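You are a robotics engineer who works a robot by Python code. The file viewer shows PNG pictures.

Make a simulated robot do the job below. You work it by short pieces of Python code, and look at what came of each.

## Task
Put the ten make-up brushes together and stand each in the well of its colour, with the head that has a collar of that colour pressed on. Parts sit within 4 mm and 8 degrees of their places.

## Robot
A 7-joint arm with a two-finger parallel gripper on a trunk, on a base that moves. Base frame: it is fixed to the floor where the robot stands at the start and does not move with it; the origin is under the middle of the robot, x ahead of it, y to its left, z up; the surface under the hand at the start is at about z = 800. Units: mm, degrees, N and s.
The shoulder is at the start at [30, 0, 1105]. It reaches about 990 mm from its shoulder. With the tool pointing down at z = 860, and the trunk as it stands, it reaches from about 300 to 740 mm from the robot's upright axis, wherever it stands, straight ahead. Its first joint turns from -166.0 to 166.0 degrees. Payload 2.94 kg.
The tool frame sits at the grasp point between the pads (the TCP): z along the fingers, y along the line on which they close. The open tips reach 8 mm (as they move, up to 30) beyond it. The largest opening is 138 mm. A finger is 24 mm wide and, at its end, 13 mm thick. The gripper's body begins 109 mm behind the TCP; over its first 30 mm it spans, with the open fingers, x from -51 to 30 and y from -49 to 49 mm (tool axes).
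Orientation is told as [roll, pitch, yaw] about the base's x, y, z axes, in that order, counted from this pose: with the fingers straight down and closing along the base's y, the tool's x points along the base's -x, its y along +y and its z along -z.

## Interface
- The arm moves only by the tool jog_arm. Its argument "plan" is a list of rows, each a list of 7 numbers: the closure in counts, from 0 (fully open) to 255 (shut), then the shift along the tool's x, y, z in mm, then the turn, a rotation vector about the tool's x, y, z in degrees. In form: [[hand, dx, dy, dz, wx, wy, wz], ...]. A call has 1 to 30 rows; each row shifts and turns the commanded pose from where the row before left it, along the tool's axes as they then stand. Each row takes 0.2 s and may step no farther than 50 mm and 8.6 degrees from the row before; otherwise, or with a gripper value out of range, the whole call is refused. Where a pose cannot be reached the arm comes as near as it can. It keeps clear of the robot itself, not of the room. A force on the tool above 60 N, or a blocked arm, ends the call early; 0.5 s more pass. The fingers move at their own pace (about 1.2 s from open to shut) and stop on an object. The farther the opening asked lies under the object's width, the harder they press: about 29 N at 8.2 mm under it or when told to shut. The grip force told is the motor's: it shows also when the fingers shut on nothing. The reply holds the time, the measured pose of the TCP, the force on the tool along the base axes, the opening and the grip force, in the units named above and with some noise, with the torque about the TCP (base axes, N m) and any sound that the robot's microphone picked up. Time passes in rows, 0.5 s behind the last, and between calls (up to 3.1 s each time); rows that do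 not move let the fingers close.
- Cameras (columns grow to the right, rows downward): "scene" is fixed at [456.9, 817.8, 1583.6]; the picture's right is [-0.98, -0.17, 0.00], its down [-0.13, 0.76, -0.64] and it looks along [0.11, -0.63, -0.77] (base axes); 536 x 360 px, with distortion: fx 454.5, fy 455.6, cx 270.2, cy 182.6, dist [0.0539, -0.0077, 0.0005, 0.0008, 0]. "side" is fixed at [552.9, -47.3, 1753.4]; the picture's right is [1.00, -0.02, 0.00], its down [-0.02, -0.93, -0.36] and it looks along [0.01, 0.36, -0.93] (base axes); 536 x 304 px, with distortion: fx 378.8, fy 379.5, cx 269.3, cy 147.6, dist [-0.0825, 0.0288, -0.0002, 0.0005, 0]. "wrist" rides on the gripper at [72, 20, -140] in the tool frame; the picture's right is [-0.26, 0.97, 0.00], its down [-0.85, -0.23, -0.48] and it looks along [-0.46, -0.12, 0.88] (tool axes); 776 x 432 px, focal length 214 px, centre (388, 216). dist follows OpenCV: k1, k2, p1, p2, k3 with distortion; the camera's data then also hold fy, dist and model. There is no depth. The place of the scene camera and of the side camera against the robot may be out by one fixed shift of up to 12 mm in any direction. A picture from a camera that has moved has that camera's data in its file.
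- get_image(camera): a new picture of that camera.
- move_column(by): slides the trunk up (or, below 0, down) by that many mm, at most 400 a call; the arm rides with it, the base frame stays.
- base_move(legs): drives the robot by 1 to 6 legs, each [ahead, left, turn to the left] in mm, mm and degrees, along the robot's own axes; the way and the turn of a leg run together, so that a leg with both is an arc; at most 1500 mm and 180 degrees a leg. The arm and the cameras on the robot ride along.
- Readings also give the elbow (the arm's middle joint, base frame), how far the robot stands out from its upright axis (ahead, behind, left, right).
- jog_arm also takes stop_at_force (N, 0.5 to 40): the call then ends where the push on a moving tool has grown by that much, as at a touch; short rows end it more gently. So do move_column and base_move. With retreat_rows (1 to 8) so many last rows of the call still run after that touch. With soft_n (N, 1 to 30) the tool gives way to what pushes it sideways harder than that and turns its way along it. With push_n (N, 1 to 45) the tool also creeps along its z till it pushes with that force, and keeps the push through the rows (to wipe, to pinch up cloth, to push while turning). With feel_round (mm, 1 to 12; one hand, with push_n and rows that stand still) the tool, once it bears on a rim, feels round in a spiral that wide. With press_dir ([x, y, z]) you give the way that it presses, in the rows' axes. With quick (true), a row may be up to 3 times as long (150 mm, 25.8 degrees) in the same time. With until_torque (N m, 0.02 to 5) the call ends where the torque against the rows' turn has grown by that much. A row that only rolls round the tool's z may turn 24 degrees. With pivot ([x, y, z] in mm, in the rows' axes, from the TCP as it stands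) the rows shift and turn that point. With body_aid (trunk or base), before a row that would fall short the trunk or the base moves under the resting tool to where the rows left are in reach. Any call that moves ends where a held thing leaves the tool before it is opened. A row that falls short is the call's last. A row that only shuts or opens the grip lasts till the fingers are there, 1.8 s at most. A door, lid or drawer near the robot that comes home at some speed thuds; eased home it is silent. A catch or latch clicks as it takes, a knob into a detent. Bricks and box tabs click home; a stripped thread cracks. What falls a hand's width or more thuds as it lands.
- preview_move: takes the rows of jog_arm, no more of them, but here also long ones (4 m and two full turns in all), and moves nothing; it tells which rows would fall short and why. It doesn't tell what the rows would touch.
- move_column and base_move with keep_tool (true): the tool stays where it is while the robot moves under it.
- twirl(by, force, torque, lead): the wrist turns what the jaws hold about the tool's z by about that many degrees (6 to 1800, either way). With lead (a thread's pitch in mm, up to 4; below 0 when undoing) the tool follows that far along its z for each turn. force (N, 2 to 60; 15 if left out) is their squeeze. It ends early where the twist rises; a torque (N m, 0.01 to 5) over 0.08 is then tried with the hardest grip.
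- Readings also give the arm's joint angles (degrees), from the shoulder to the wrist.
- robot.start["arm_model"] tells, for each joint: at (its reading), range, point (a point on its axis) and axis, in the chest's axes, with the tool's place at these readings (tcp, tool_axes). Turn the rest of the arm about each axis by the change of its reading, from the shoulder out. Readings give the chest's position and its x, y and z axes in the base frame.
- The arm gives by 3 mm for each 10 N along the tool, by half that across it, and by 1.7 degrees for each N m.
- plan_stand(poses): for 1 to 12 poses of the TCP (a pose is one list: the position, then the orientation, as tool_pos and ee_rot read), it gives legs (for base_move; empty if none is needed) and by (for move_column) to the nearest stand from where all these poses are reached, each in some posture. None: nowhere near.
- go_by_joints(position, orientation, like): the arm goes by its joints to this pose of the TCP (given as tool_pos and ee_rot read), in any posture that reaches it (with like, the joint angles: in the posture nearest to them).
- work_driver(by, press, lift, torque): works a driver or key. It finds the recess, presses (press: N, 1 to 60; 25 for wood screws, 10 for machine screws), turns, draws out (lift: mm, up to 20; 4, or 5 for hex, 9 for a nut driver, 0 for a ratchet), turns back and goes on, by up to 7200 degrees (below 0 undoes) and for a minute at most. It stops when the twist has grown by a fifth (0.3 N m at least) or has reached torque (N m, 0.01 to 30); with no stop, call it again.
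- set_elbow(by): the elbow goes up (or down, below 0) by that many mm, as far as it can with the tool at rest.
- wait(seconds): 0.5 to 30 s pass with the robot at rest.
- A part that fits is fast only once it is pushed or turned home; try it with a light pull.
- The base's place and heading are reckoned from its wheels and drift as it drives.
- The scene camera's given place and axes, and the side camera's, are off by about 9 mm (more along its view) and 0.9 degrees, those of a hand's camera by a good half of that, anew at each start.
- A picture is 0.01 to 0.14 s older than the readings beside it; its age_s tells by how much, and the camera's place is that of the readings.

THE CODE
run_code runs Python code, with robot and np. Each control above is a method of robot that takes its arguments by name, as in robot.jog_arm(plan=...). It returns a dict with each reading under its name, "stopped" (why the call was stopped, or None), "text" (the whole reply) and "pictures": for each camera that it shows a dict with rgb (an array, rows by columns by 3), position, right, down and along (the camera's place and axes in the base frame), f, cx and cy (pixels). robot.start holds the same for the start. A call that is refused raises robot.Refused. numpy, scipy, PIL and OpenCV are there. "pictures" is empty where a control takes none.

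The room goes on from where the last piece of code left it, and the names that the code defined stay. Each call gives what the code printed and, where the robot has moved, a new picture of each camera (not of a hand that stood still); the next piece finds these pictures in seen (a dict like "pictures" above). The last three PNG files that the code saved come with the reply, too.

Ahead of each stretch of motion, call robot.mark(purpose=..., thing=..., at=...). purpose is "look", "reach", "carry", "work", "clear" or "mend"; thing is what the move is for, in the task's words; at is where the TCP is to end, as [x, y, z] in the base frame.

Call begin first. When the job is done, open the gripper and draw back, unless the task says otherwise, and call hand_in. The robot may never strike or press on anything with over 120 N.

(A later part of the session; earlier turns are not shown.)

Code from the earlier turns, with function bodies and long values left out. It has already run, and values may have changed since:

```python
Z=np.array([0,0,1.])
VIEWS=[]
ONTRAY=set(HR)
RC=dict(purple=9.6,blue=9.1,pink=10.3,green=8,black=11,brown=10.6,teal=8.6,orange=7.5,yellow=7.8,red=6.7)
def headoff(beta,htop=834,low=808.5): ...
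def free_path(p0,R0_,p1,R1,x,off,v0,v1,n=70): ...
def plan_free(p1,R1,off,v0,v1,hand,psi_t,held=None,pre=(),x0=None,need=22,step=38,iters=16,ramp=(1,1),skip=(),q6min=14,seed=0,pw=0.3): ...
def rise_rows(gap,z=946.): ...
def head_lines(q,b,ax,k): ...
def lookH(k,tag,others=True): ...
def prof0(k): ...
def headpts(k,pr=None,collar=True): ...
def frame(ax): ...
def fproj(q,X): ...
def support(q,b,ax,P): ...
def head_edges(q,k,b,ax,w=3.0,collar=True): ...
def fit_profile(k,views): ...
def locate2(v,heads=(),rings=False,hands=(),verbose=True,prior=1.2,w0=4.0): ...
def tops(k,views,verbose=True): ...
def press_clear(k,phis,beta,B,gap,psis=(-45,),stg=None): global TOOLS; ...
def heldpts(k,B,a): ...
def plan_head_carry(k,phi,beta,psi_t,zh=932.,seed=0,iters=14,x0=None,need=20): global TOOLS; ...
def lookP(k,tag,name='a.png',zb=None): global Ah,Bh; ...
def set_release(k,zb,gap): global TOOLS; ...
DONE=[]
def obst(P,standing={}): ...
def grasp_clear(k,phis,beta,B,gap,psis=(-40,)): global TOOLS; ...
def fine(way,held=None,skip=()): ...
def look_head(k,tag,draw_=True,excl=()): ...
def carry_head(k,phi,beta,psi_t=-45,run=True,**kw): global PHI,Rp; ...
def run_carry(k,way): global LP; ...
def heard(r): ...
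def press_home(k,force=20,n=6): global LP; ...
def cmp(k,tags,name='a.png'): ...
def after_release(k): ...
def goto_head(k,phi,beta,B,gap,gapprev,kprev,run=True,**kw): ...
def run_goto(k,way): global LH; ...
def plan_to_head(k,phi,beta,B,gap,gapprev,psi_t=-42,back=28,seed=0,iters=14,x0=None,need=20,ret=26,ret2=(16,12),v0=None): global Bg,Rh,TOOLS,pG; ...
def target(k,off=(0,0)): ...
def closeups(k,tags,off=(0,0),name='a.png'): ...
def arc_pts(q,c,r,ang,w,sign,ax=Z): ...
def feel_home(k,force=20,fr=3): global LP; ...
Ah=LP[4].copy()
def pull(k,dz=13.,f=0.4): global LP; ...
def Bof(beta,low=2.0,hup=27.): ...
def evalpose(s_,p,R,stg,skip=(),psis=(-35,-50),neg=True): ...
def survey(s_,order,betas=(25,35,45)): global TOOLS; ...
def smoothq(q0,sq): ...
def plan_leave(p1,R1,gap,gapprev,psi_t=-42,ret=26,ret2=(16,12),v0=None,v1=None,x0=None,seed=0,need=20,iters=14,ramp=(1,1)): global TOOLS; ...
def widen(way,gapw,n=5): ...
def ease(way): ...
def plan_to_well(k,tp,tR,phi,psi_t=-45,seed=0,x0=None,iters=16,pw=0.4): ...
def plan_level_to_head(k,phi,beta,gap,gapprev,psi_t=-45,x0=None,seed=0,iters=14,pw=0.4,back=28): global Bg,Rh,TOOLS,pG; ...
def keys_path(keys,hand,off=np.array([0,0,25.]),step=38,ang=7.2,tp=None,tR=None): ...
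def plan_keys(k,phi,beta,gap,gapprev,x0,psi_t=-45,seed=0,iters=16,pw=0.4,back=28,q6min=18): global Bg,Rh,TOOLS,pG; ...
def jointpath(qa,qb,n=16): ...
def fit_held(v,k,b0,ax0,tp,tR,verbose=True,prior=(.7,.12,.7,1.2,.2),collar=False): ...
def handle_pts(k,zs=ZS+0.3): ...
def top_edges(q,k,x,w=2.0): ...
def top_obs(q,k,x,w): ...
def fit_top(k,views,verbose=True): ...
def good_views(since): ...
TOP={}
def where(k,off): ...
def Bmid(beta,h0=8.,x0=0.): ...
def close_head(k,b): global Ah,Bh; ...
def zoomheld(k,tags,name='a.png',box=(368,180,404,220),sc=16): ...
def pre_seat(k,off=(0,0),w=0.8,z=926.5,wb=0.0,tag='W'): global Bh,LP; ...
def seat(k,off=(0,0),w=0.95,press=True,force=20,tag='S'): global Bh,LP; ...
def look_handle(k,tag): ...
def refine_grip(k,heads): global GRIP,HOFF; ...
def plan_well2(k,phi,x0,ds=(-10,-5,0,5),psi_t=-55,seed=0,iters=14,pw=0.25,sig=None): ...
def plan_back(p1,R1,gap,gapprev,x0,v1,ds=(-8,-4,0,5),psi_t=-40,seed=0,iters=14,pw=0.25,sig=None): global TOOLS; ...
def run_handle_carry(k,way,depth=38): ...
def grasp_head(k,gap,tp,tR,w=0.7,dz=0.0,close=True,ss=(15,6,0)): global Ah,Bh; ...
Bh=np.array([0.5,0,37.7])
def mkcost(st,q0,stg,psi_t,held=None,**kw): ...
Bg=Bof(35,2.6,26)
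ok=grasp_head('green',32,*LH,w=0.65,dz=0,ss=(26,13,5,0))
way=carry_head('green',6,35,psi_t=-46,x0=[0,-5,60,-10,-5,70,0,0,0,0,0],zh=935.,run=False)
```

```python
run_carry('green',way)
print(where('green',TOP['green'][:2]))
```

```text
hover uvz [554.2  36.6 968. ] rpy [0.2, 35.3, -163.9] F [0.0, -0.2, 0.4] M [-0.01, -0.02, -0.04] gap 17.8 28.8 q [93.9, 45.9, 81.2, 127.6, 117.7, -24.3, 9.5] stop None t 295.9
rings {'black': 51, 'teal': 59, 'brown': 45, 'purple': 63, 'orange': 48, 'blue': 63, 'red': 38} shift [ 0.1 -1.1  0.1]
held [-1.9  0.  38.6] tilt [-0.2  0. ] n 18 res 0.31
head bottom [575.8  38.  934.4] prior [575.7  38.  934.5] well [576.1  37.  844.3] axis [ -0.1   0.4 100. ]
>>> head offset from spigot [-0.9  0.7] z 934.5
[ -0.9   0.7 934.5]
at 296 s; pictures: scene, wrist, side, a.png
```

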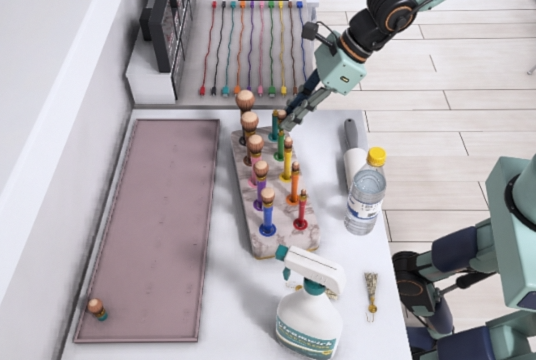

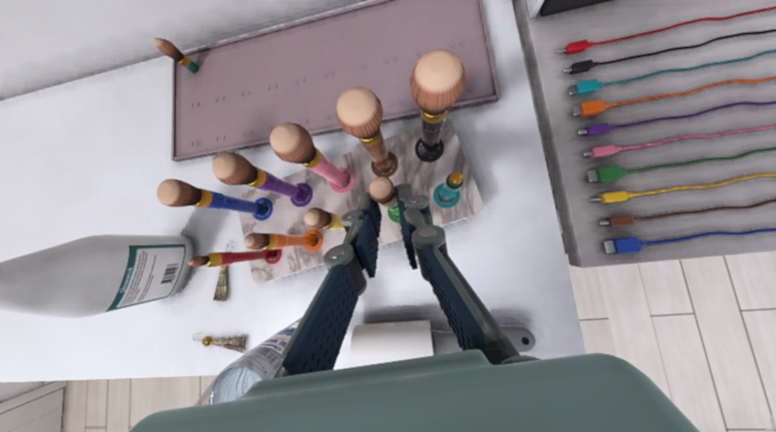

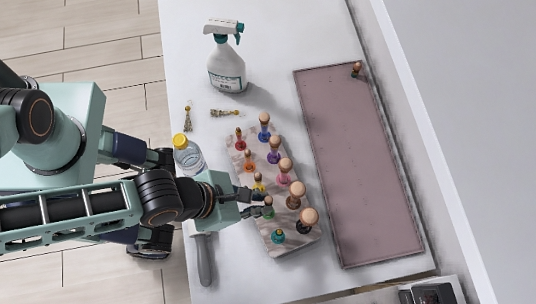

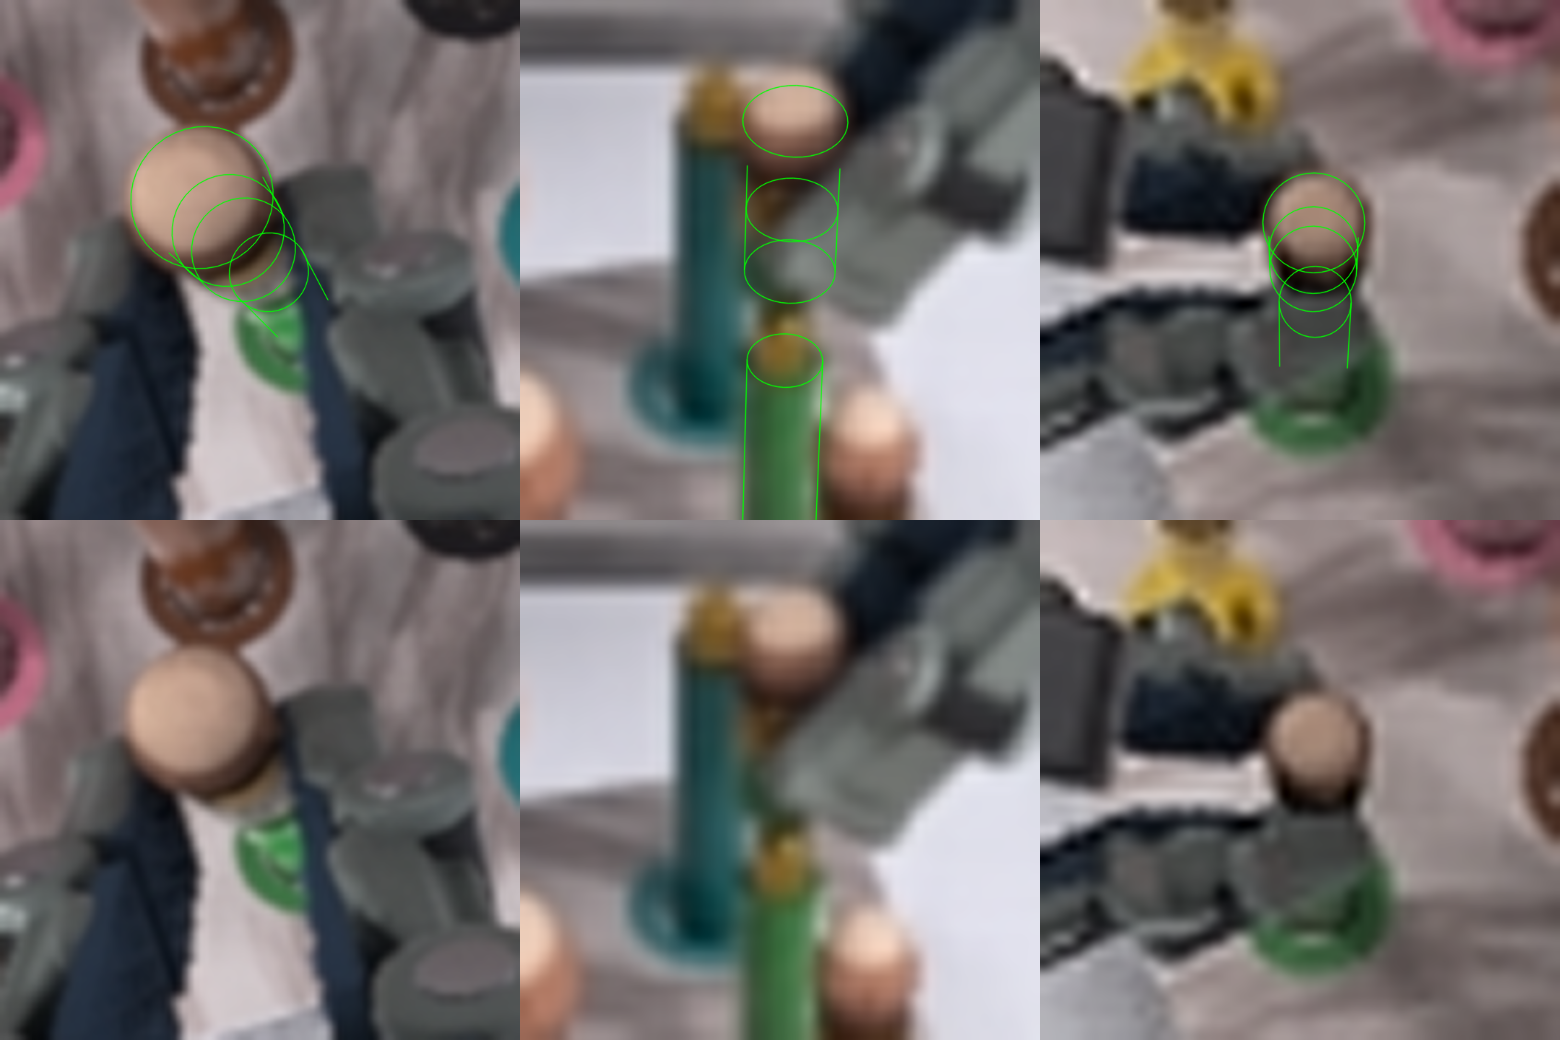

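```python
pre_seat('green',TOP['green'][:2],w=0.7,z=927)
d=where('green',TOP['green'][:2])
```

```text
meas-est [-0.5  1.2 -0.6] [-0.2 -0.3 -0. ]
near uvz [557.1  35.4 958.8] rpy [-0.4, 34.6, -164.2] F [0.2, -0.4, -0.6] M [0.02, -0.04, 0.0] gap 17.8 29.0 q [92.5, 46.6, 79.5, 127.2, 117.1, -24.1, 9.8] stop None t 296.9
rings {'black': 51, 'teal': 60, 'brown': 52, 'purple': 64, 'orange': 45, 'blue': 64, 'red': 36} shift [ 0.5  0.4 -0.5]
held [-1.9  0.  38.6] tilt [-0.3  0. ] n 21 res 0.29
head bottom [577.5  38.5 925.3] prior [577.3  38.5 925.4] well [576.1  37.  844.3] axis [  1.   -0.4 100. ]
>>> head offset from spigot [0.8 1.1] z 925.4
at 297 s; pictures: scene, wrist, side, a.png
```

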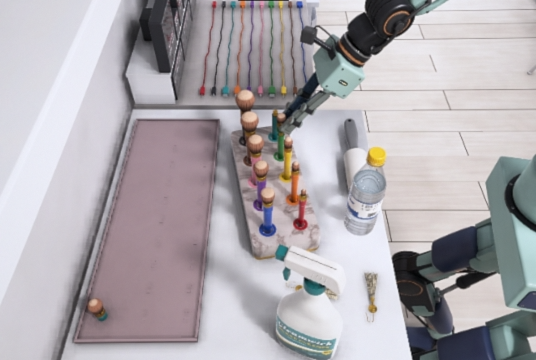

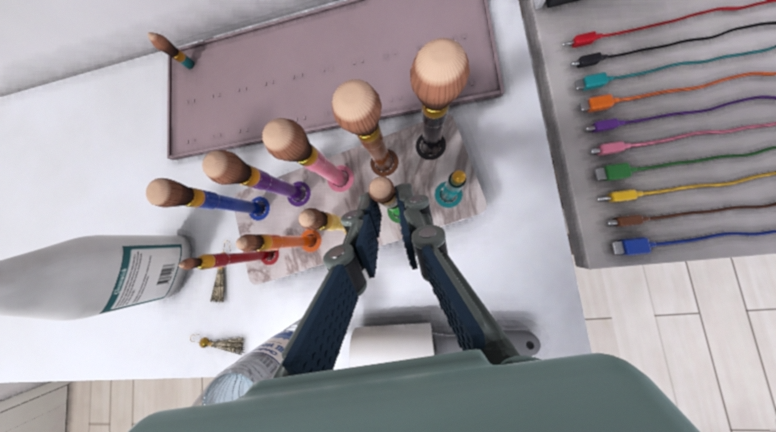

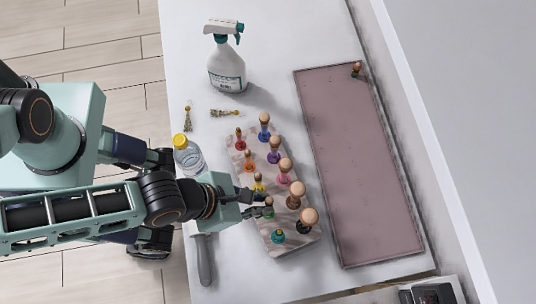

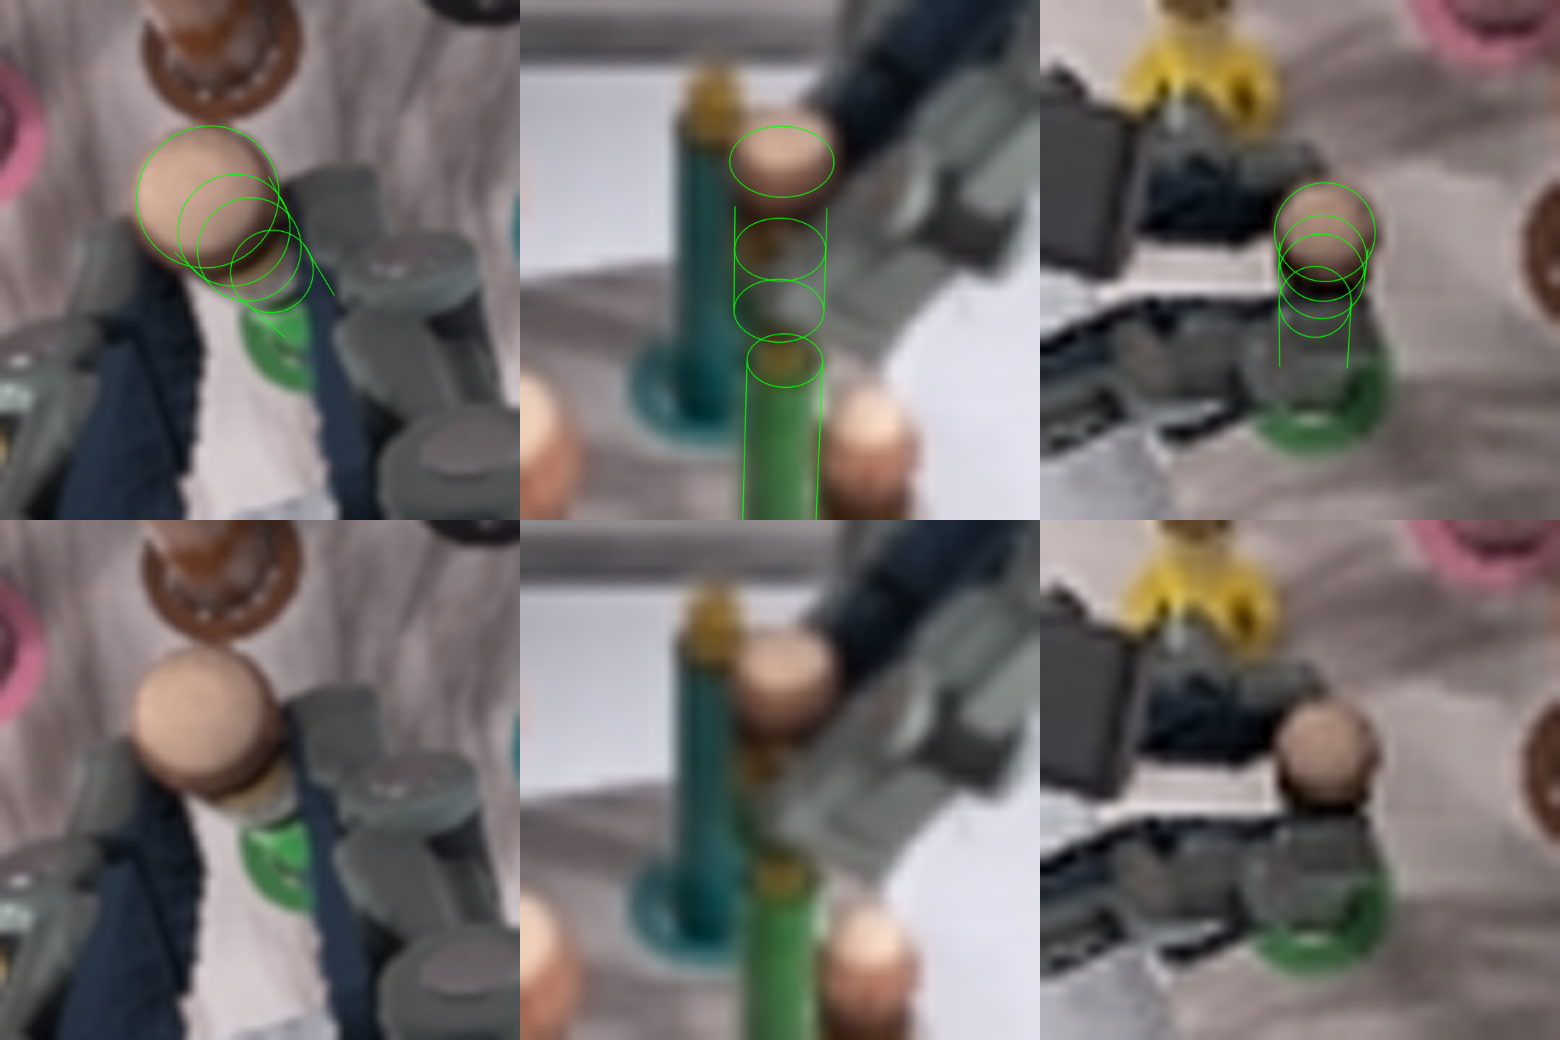

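```python
ok=seat('green',TOP['green'][:2],w=0.85); print(ok)
```

```text
meas-est [ 1.   1.  -1.5] [0.2 0.3 0.1]
seat uvz [555.3  35.7 950.4] rpy [-0.4, 35.0, -164.2] F [-0.1, -0.3, -0.6] M [-0.04, 0.01, 0.01] gap 17.8 29.0 q [92.0, 46.2, 77.7, 127.9, 115.6, -22.0, 10.9] stop stopped in row 6: the force on the tool changed by as much as was asked; the commanded pose now lies on the row's line, as far along as the tool got t 298.7
   (stopped; estimate reset to reading)
[]
rings {'black': 53, 'teal': 57, 'brown': 56, 'pink': 42, 'purple': 64, 'orange': 45, 'blue': 63, 'red': 37} shift [-0.3 -1.4 -0.1]
held [-2.   0.  38.8] tilt [-0.3  0.1] n 27 res 0.34
head bottom [576.4  38.2 917.7] prior [576.1  38.2 918. ] well [576.1  37.  844.3] axis [  0.1  -0.6 100. ]
   meas-est [0.4 0.3 0.2] [-0.  -0.2 -0.1]
press uvz [557.1  36.9 945. ] rpy [0.2, 36.1, -163.8] F [-1.5, -0.9, 18.6] M [0.07, -0.34, -0.01] gap 17.8 27.7 q [90.8, 45.4, 75.2, 128.6, 113.2, -18.8, 12.7] stop None t 300.0
['mean force: [-1.09, -0.95, 11.99]', 'heard: snap']
rings {'black': 49, 'teal': 55, 'brown': 52, 'pink': 43, 'purple': 56, 'orange': 44, 'blue': 63, 'red': 37} shift [-0.3 -0.2 -0.6]
held [-1.9  0.1 38.8] tilt [-0.5  0.1] n 22 res 0.38
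head bottom [577.9  38.6 912.8] prior [577.6  38.6 913.1] well [576.1  37.  844.3] axis [ -1.3  -0.1 100. ]
   meas-est [ 0.9  0.4 -5.3] [-0.3 -1.1  0.2]
pull uvz [556.2  36.4 951.4] rpy [0.0, 34.9, -164.1] F [-0.8, 0.2, -0.4] M [0.01, -0.02, 0.02] gap 17.8 29.0 q [91.9, 45.8, 77.5, 128.1, 115.3, -21.9, 11.3] stop None t 301.0
[]
rings {'black': 54, 'teal': 56, 'brown': 56, 'pink': 43, 'purple': 64, 'orange': 45, 'blue': 64, 'red': 37} shift [ 0.3 -0.3  0.6]
held [-1.8  0.  38.9] tilt [-0.7  0.1] n 29 res 0.37
head bottom [575.6  37.6 917.3] prior [575.2  37.6 917.5] well [576.1  37.  844.3] axis [  1.2   0.1 100. ]
   meas-est [-1.7 -0.9  4.8] [-0.   1.3 -0.2]
True
at 301 s; pictures: scene, wrist, side, a.png, b.png
```

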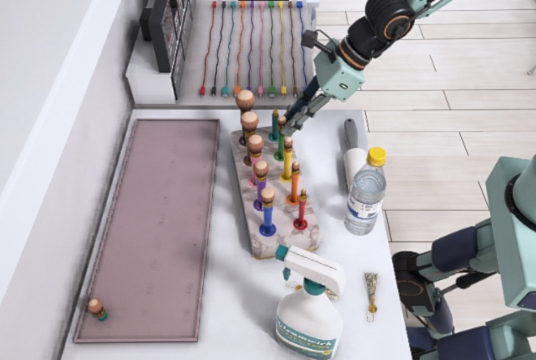

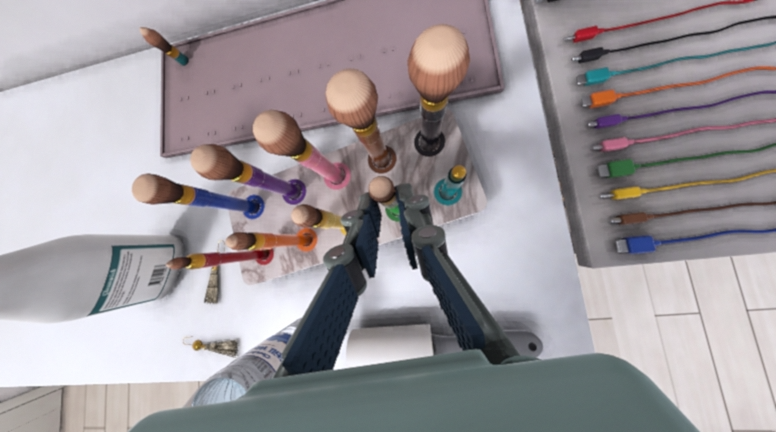

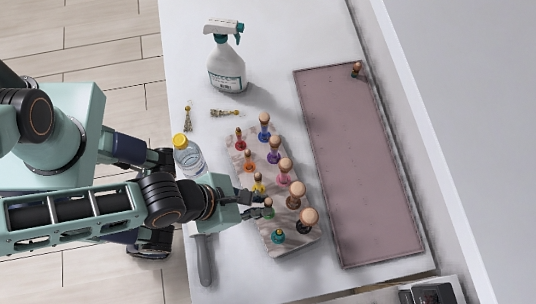

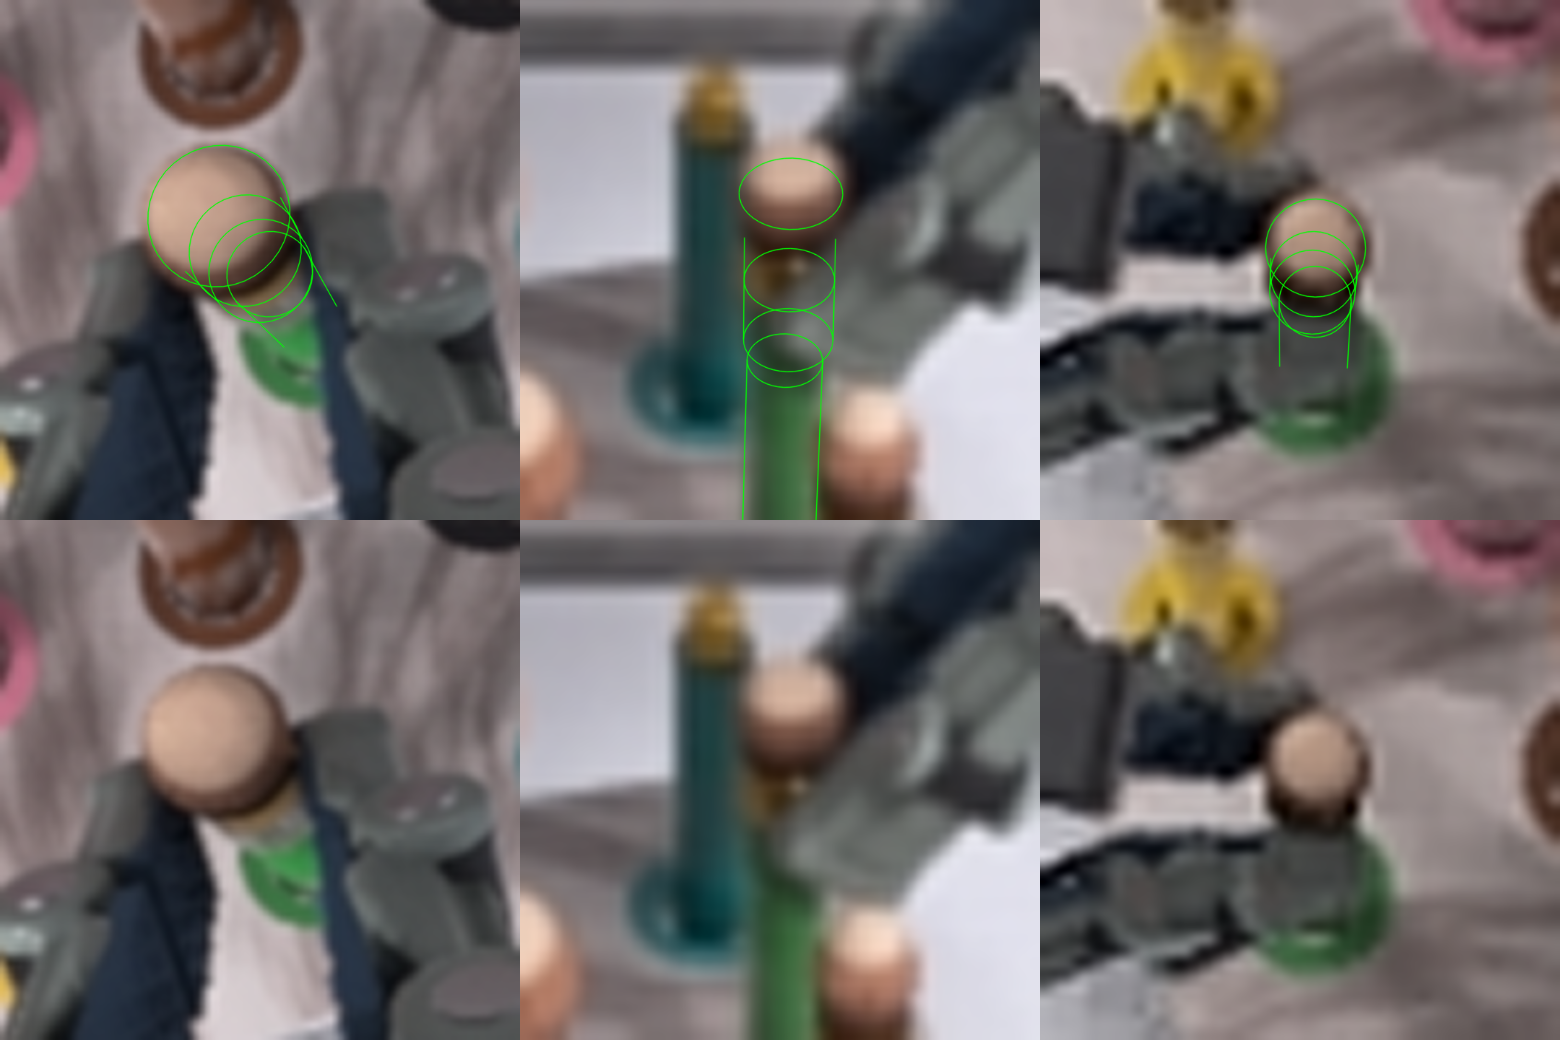

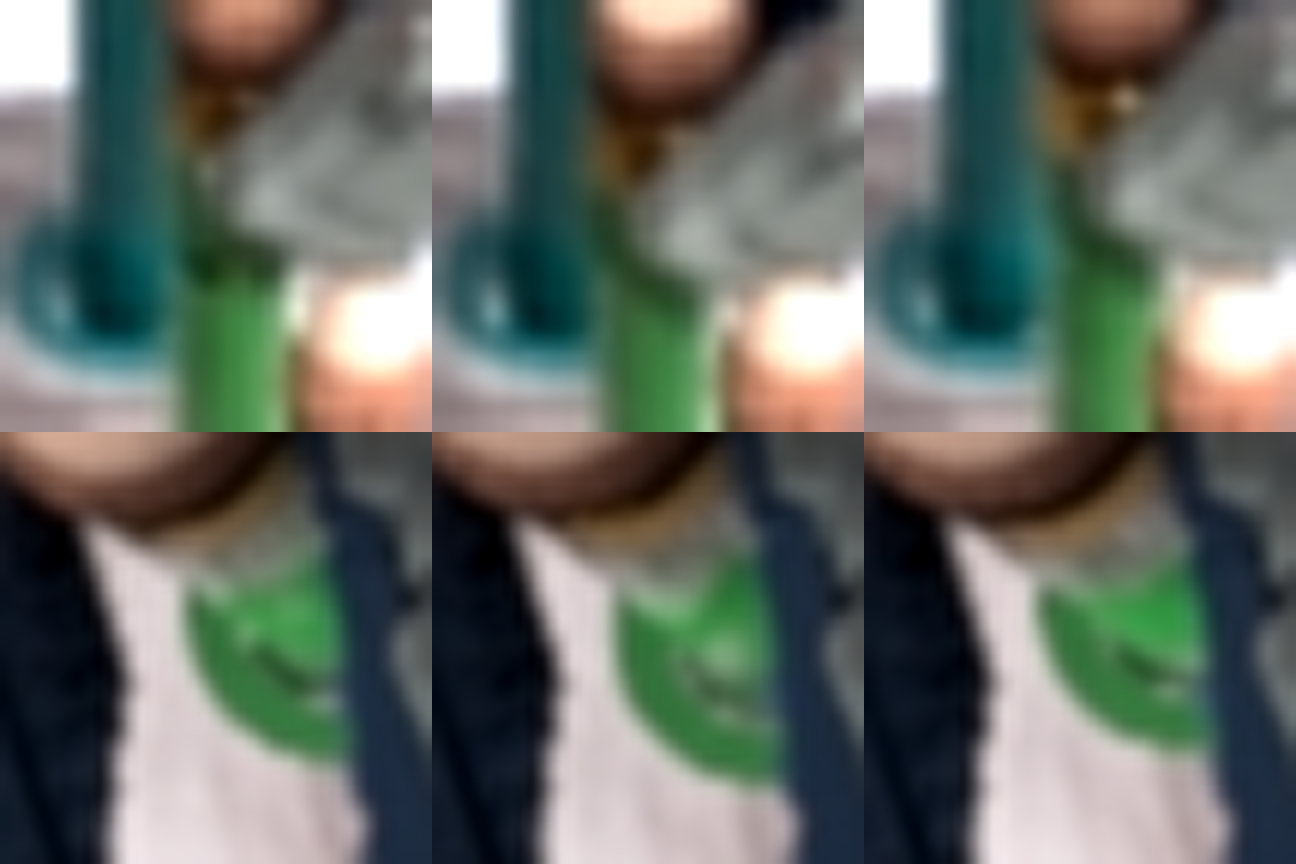

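```python
set_release('green',912.5,32)
after_release('green')
print(DONE,ONTRAY)
k='teal'
Bt=Bof(35,2.8,25); print(Bt)
press_clear('teal',[-8,-4,0,4,8],35,Bt,19)
way=goto_head('teal',8,35,Bt,32,32,'green',run=False,psi_t=-42,ret=28,ret2=(16,14),v0=Z*18,x0=[-16,-3,63,-35,-20,71,-8,5,1,0,0],back=32)
```

```text
set uvz [553.6  35.8 946. ] rpy [0.0, 35.2, -164.0] F [0.2, 0.8, 2.5] M [0.06, -0.08, 0.04] gap 17.8 29.1 q [91.5, 45.6, 76.4, 128.4, 114.4, -20.6, 11.9] stop None t 301.6
open uvz [553.4  35.4 946.7] rpy [-0.2, 34.9, -164.3] F [-0.5, -0.4, -0.3] M [0.0, -0.02, -0.03] gap 31.4 0.1 q [91.3, 45.8, 76.4, 128.2, 114.6, -21.1, 11.7] stop None t 302.1
[]
held [-0.3  0.2 39.3] tilt [-0.3  0.1] n 30 res 0.43
standing [576.2  37.  912.8] [  0.8  -0.4 100. ] well [576.1  37.  844.3]
   meas-est [-1.4 -0.3  0.1] [0.2 0.1 0. ]
['blue', 'purple', 'pink', 'yellow', 'red', 'orange', 'black', 'brown', 'green'] {'teal'}
[-2.3  0.  39.7]
-8 psi -45 q [  89.   47.   74.  124.  -80.   24. -145.] [(19.0, 's_green', 'tool'), (44.5, 's_black', 'tool')]
-4 psi -45 q [  89.   47.   73.  123.  -72.   23. -157.] [(20.5, 's_green', 'tool'), (46.1, 's_black', 'tool')]
0 psi -45 q [  90.   47.   72.  121.  -63.   22. -170.] [(22.2, 's_green', 'tool'), (47.0, 's_black', 'tool')]
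4 psi -45 q [ 90.  48.  71. 119. -54.  23. 176.] [(24.0, 's_green', 'tool'), (47.7, 's_black', 'tool')]
8 psi -45 q [ 89.  48.  70. 118. -45.  24. 164.] [(25.9, 's_green', 'tool'), (48.4, 's_black', 'tool')]
cost 66.3 [-15.3 -10.1  50.3 -49.  -39.   74.8  -9.6   3.3   4.5   0.    0. ]
0 [538.7  33.3 968.2] w [ 384.   17. 1191.] [ 98.  46.  83. 129. 119. -25.   8.] psi -48 dq 7.0 9 s_green/tool  err 0.0
3 [ 564.8   73.7 1023.3] w [ 420.   68. 1253.] [ 94.  40.  92. 126. 125. -33.   9.] psi -44 dq 7.0 30 s_yellow/tool  err 0.0
6 [ 636.3  158.4 1023.5] w [ 502.  164. 1260.] [ 67.  33.  80. 118. 122. -35.  22.] psi -35 dq 10.0 21 s_purple/tool  err 0.0
9 [706.4 240.8 998.8] w [ 568.  240. 1233.] [ 42.  37.  66. 109. 114. -36.  36.] psi -35 dq 8.0 81 s_purple/tool  err 0.0
12 [774.7 319.5 960.7] w [ 629.  308. 1190.] [ 23.  47.  57.  97. 106. -37.  48.] psi -38 dq 6.0 72 cab/wrist  err 0.0
15 [841.  380.8 898. ] w [ 688.  361. 1122.] [  9.  59.  50.  82.  99. -36.  54.] psi -41 dq 5.0 26 h_teal/tool  err 0.0
16 [858.9 385.7 866.4] w [ 704.  364. 1089.] [  7.  64.  48.  78.  97. -34.  55.] psi -42 dq 5.0 8 h_teal/tool  err 0.0
17 [(10, -43, -35, 123, 96), (10, -42, -34, 125, 98), (10, -40, -33, 128, 99)] [ 9. 28. 35. 30. 26. 22. 21. 40. 61. 81. 80. 72. 72. 72. 58. 26.  9.] 
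[[555.0, 35.0, 944.0], [546.0, 34.0, 972.0], [557.0, 47.0, 995.0], [580.0, 74.0, 999.0], [604.0, 102.0, 1000.0], [627.0, 130.0, 1001.0], [651.0, 158.0, 998.0], [674.0, 186.0, 992.0], [697.0, 214.0, 984.0], [721.0, 241.0, 974.0], [745.0, 268.0, 963.0], [768.0, 295.0, 951.0], [790.0, 321.0, 936.0], [813.0, 345.0, 919.0], [835.0, 367.0, 899.0], [857.0, 383.0, 874.0], [875.0, 388.0, 843.0]]
[(6.6, 's_green', 0.0, 'tool', 'raw'), (8.5, 'h_teal', 17.0, 'tool', 'raw'), (18.7, 's_yellow', 0.0, 'tool', 'raw'), (19.6, 's_purple', 7.4, 'tool', 'smooth'), (20.3, 's_pink', 7.1, 'tool', 'smooth'), (25.9, 's_teal', 0.0, 'tool', 'smooth')]
CHECK []
at 302 s; pictures: scene, wrist, side
```

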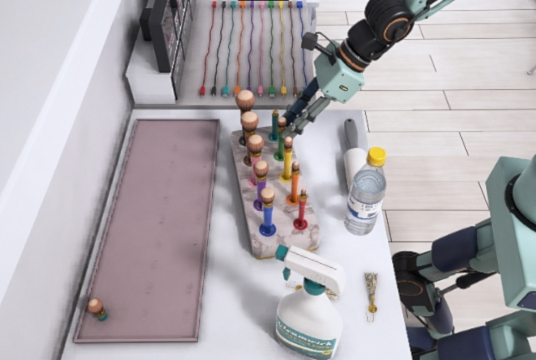

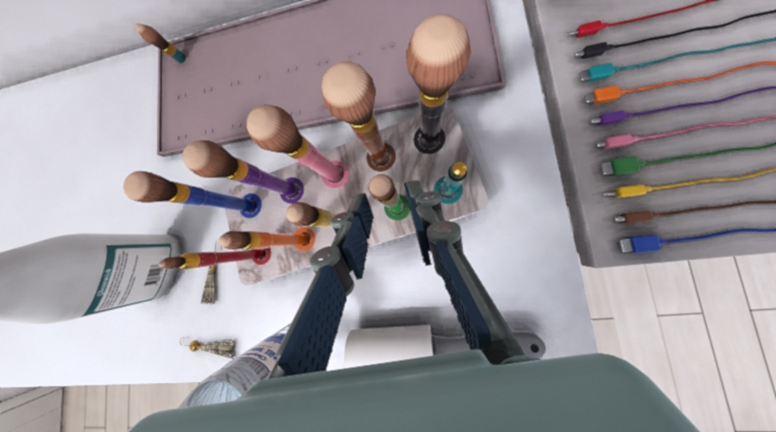

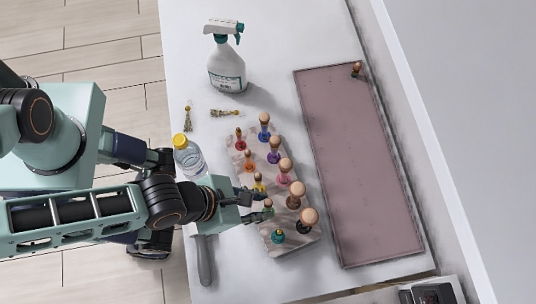

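```python
run_goto('teal',way)
```

```text
Pteal uvz [860.7 384.8 868.5] rpy [0.2, 35.1, -162.0] F [0.0, -0.7, -0.5] M [0.02, 0.0, 0.0] gap 31.4 0.1 q [6.3, 63.5, 47.0, 77.3, 98.3, -33.6, 54.4] stop None t 306.6
view shift [ 0.4 -1.4 -0.4] [-0.02, -0.01, -0.01] {'teal': (17, 0.34)}
tcp [861.3 384.  867.2] [-0.3  0.2 -0.1] head in tool [-4.8 -2.3 71.1]
at 307 s; pictures: scene, wrist, side, a.png
```

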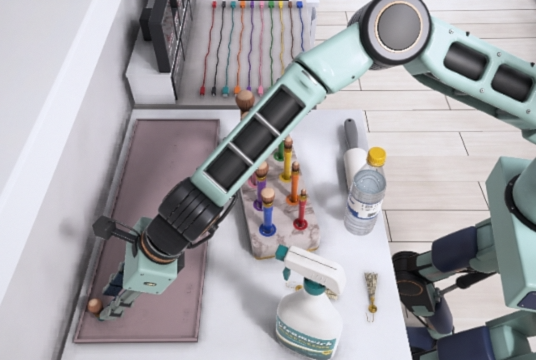

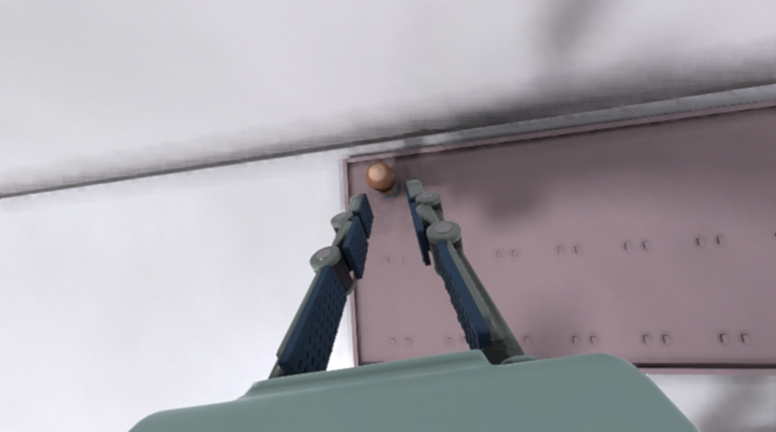

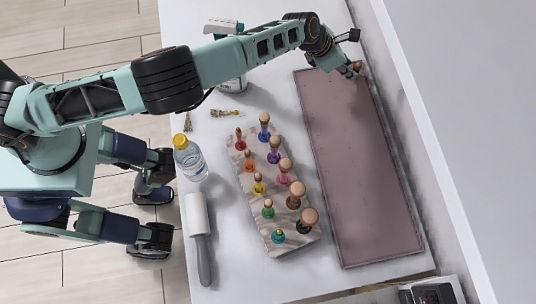

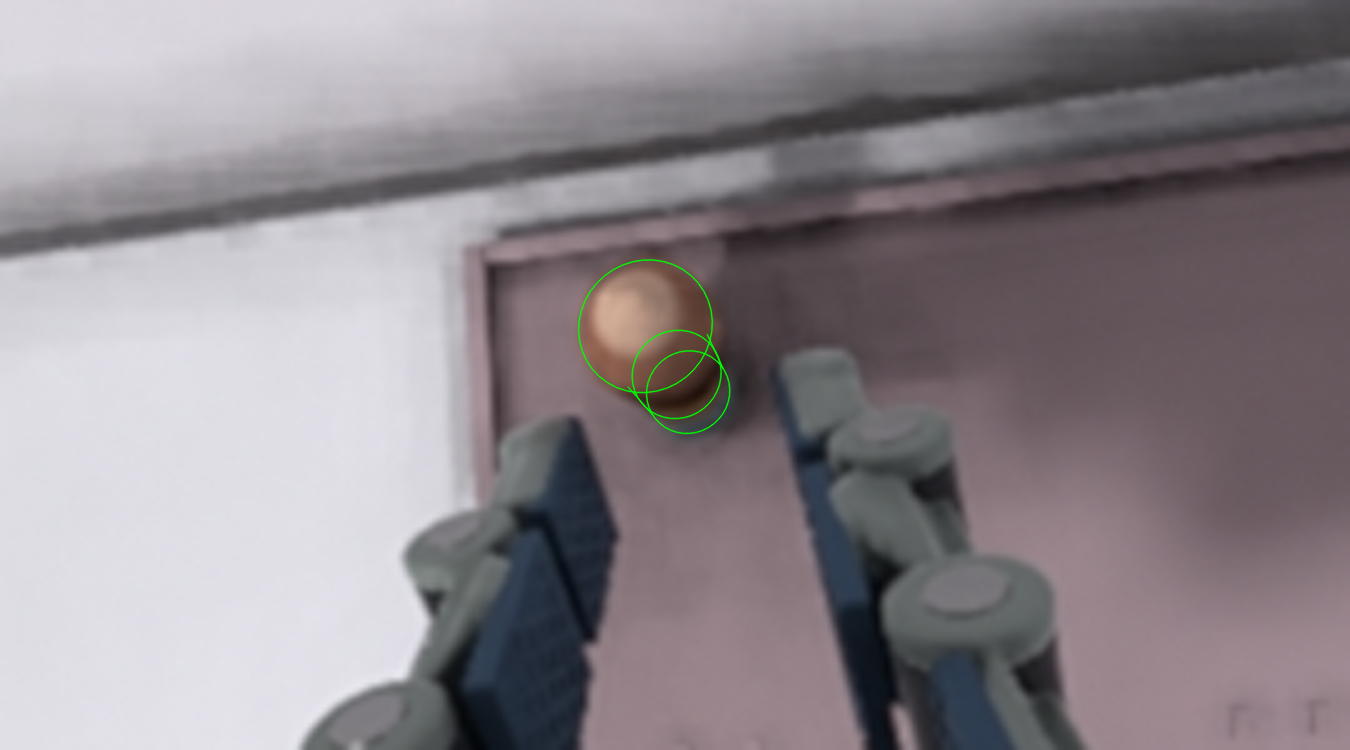

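```python
ok=grasp_head('teal',32,*LH,w=0.65,dz=0,ss=(26,13,5,0)); print(ok,Bh,Ah)
```

```text
meas-est [ 2.4 -1.7  0.9] [-0.3 -0.2 -0.1]
in uvz [876.2 388.8 840.4] rpy [0.2, 35.1, -162.0] F [0.8, -0.4, -0.1] M [0.0, -0.01, -0.01] gap 31.4 0.0 q [4.2, 68.1, 46.1, 72.0, 98.0, -33.1, 52.7] stop None t 308.4
view shift [ 0.8 -0.7 -1. ] [-0.01, -0.01, -0.0] {'teal': (22, 0.39)}
tcp [877.3 387.6 839.5] [-0.2  0.1 -0. ] head in tool [-2.2 -0.8 39.1]
   meas-est [ 0.3 -0.7 -0.6] [-0.2 -0.1 -0.1]
close uvz [876.1 388.8 840.4] rpy [-0.7, 35.1, -162.4] F [0.9, -0.5, 0.4] M [-0.01, 0.01, 0.0] gap 18.3 29.2 q [4.5, 68.1, 46.3, 72.1, 98.1, -32.8, 52.6] stop None t 309.2
['mean force: [-0.18, 0.04, -0.05]']
held [-1.8 -0.  37.4] tilt [ 0.3 -0.1] n 23 res 0.31
Bh [-1.8 -0.  37.4] 2RC 17.2
True [-1.8 -0.  37.4] [ 0.6  0.  -0.8]
at 309 s; pictures: scene, wrist, side, b.png
```

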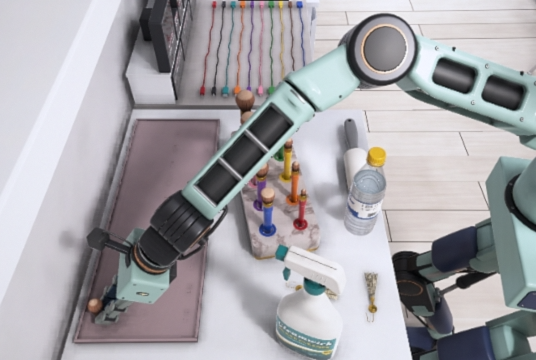

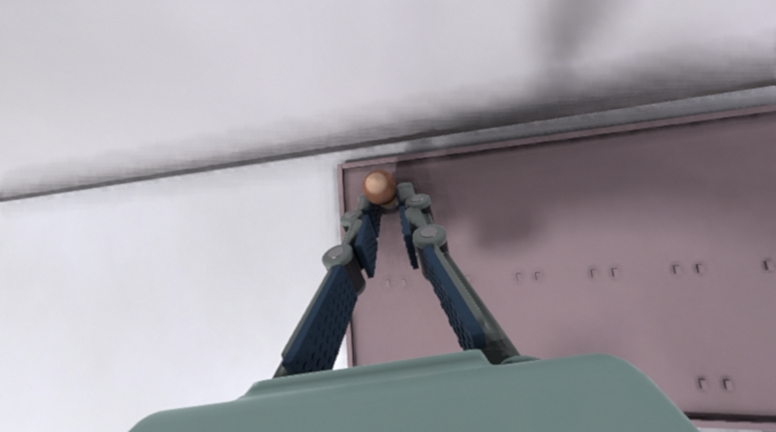

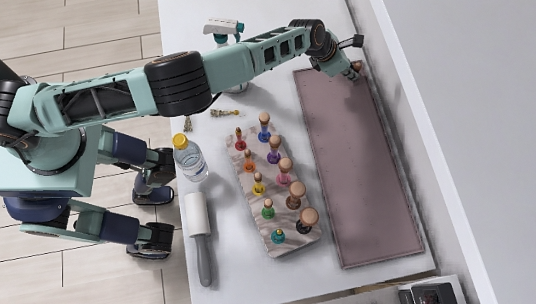

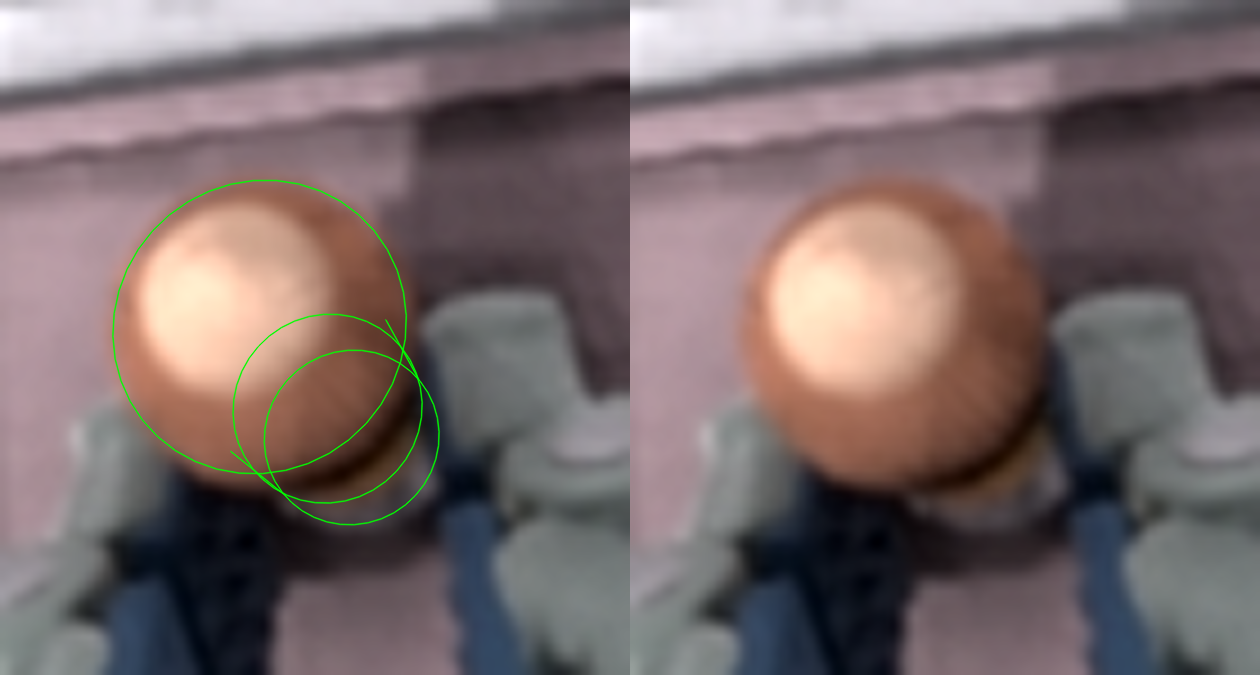

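```python
TOP['teal']=fit_top('teal',[v for v in good_views('Rteal') if not(v['tag'].endswith('teal') and v['tag'][0]!='R')])
way=carry_head('teal',3,35,psi_t=-46,x0=[0,-10,70,-15,-15,95,0,0,0,0,0],zh=935.,run=False)
```

```text
teal top [ 0.4  0.4 -0.4] bias 0.5 sd [0.1 0.2 0.2 0.1] rms 0.23 [('Vorange', 31), ('Worange', 28), ('Sorange', 31), ('Torange', 29), ('Uorange', 31), ('Xorange', 30), ('Vbrown', 16), ('Wbrown', 15), ('Sbrown', 14), ('Tbrown', 14), ('Ubrown', 14), ('Xbrown', 15)]
cost 75.9 [ -9.4 -10.3  78.9 -22.1 -33.8  96.6 -10.2  -4.3   1.1   0.1   0. ]
0 [873.4 383.9 875.3] w [ 717.  369. 1097.] [  5.  64.  47.  74. 100. -36.  51.] psi -42 dq 4.0 37 tray/tool (35.1, 'tray') err 0.0
3 [818.2 316.2 939. ] w [ 656.  327. 1157.] [ 14.  49.  47.  91.  97. -36.  56.] psi -34 dq 6.0 68 spray/wrist (99.3, 'tray') err 0.0
6 [756.8 236.1 982. ] w [ 592.  259. 1197.] [ 28.  37.  50. 106.  99. -30.  54.] psi -28 dq 5.0 87 s_blue/tool (142.6, 'tray') err 0.0
9 [ 697.2  152.5 1020.5] w [ 532.  176. 1236.] [ 49.  28.  60. 115. 112. -23.  37.] psi -25 dq 9.0 64 s_pink/tool (75.5, 's_pink') err 0.0
12 [ 634.4   64.9 1038.1] w [ 471.   83. 1255.] [ 79.  31.  77. 119. 125. -24.  14.] psi -32 dq 9.0 30 s_brown/tool (28.4, 's_brown') err 0.0
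15 [ 574.3  -16.3 1000. ] w [ 417.  -19. 1222.] [ 93.  45.  81. 119. 128. -28.  -1.] psi -46 dq 5.0 26 s_green/tool (30.0, 's_black') err 0.0
16 [568.2 -25.1 966.7] w [ 412.  -33. 1190.] [ 92.  48.  76. 119. 126. -26.  -1.] psi -47 dq 5.0 14 s_teal/tool (8.4, 's_teal') err 0.0
17 [(10, -48, -27, 126, 95), (10, -47, -26, 128, 97), (11, -45, -25, 130, 99)] [37. 60. 66. 68. 80. 85. 87. 94. 80. 64. 48. 32. 30. 22. 25. 26. 14.] [ 35.  59.  79.  99. 114. 128. 143. 123. 100.  75.  53.  42.  28.  22.  19.  30.   8.]
[[893.0, 386.0, 844.0], [878.0, 366.0, 871.0], [859.0, 341.0, 891.0], [839.0, 314.0, 908.0], [819.0, 287.0, 923.0], [798.0, 260.0, 937.0], [778.0, 233.0, 951.0], [758.0, 205.0, 965.0], [739.0, 177.0, 978.0], [718.0, 149.0, 990.0], [698.0, 120.0, 999.0], [677.0, 91.0, 1006.0], [655.0, 62.0, 1007.0], [634.0, 34.0, 1001.0], [613.0, 8.0, 988.0], [594.0, -16.0, 968.0], [588.0, -24.0, 935.0]]
[(0.3, 'H:tray', 0.0, 'raw'), (3.0, 'tray', 0.0, 'tool', 'smooth'), (6.3, 'H:table', 0.0, 'raw'), (8.4, 'H:s_teal', 17.0, 'raw'), (9.0, 'table', 0.0, 'tool', 'smooth'), (13.5, 's_teal', 17.0, 'tool', 'raw'), (17.8, 'H:s_black', 15.6, 'smooth'), (18.9, 'H:s_brown', 14.9, 'smooth'), (20.0, 's_brown', 14.8, 'tool', 'smooth'), (23.6, 's_black', 15.9, 'tool', 'smooth'), (24.0, 's_green', 16.6, 'tool', 'smooth')]
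CHECK []
at 309 s; pictures: none, as the robot has not moved
```

```python
run_carry('teal',way)
print(where('teal',TOP['teal'][:2]))
```

```text
hover uvz [563.5 -27.  968.6] rpy [-0.2, 34.9, -167.0] F [-1.0, 0.1, 0.2] M [-0.03, 0.01, -0.02] gap 18.3 29.1 q [93.0, 48.7, 77.0, 119.2, 124.9, -27.2, -1.1] stop None t 313.1
rings {'black': 42, 'brown': 61, 'pink': 41, 'yellow': 46, 'purple': 64, 'orange': 37, 'blue': 61, 'red': 35} shift [-0.9 -0.   0.3]
held [-1.4 -0.  36.9] tilt [0.1 0. ] n 30 res 0.4
head bottom [584.  -25.3 936.1] prior [584.  -25.3 935.5] well [588.2 -24.  844.3] axis [  0.1  -0.2 100. ]
>>> head offset from spigot [-4.6 -1.7] z 935.5
[ -4.6  -1.7 935.5]
at 313 s; pictures: scene, wrist, side, a.png
```

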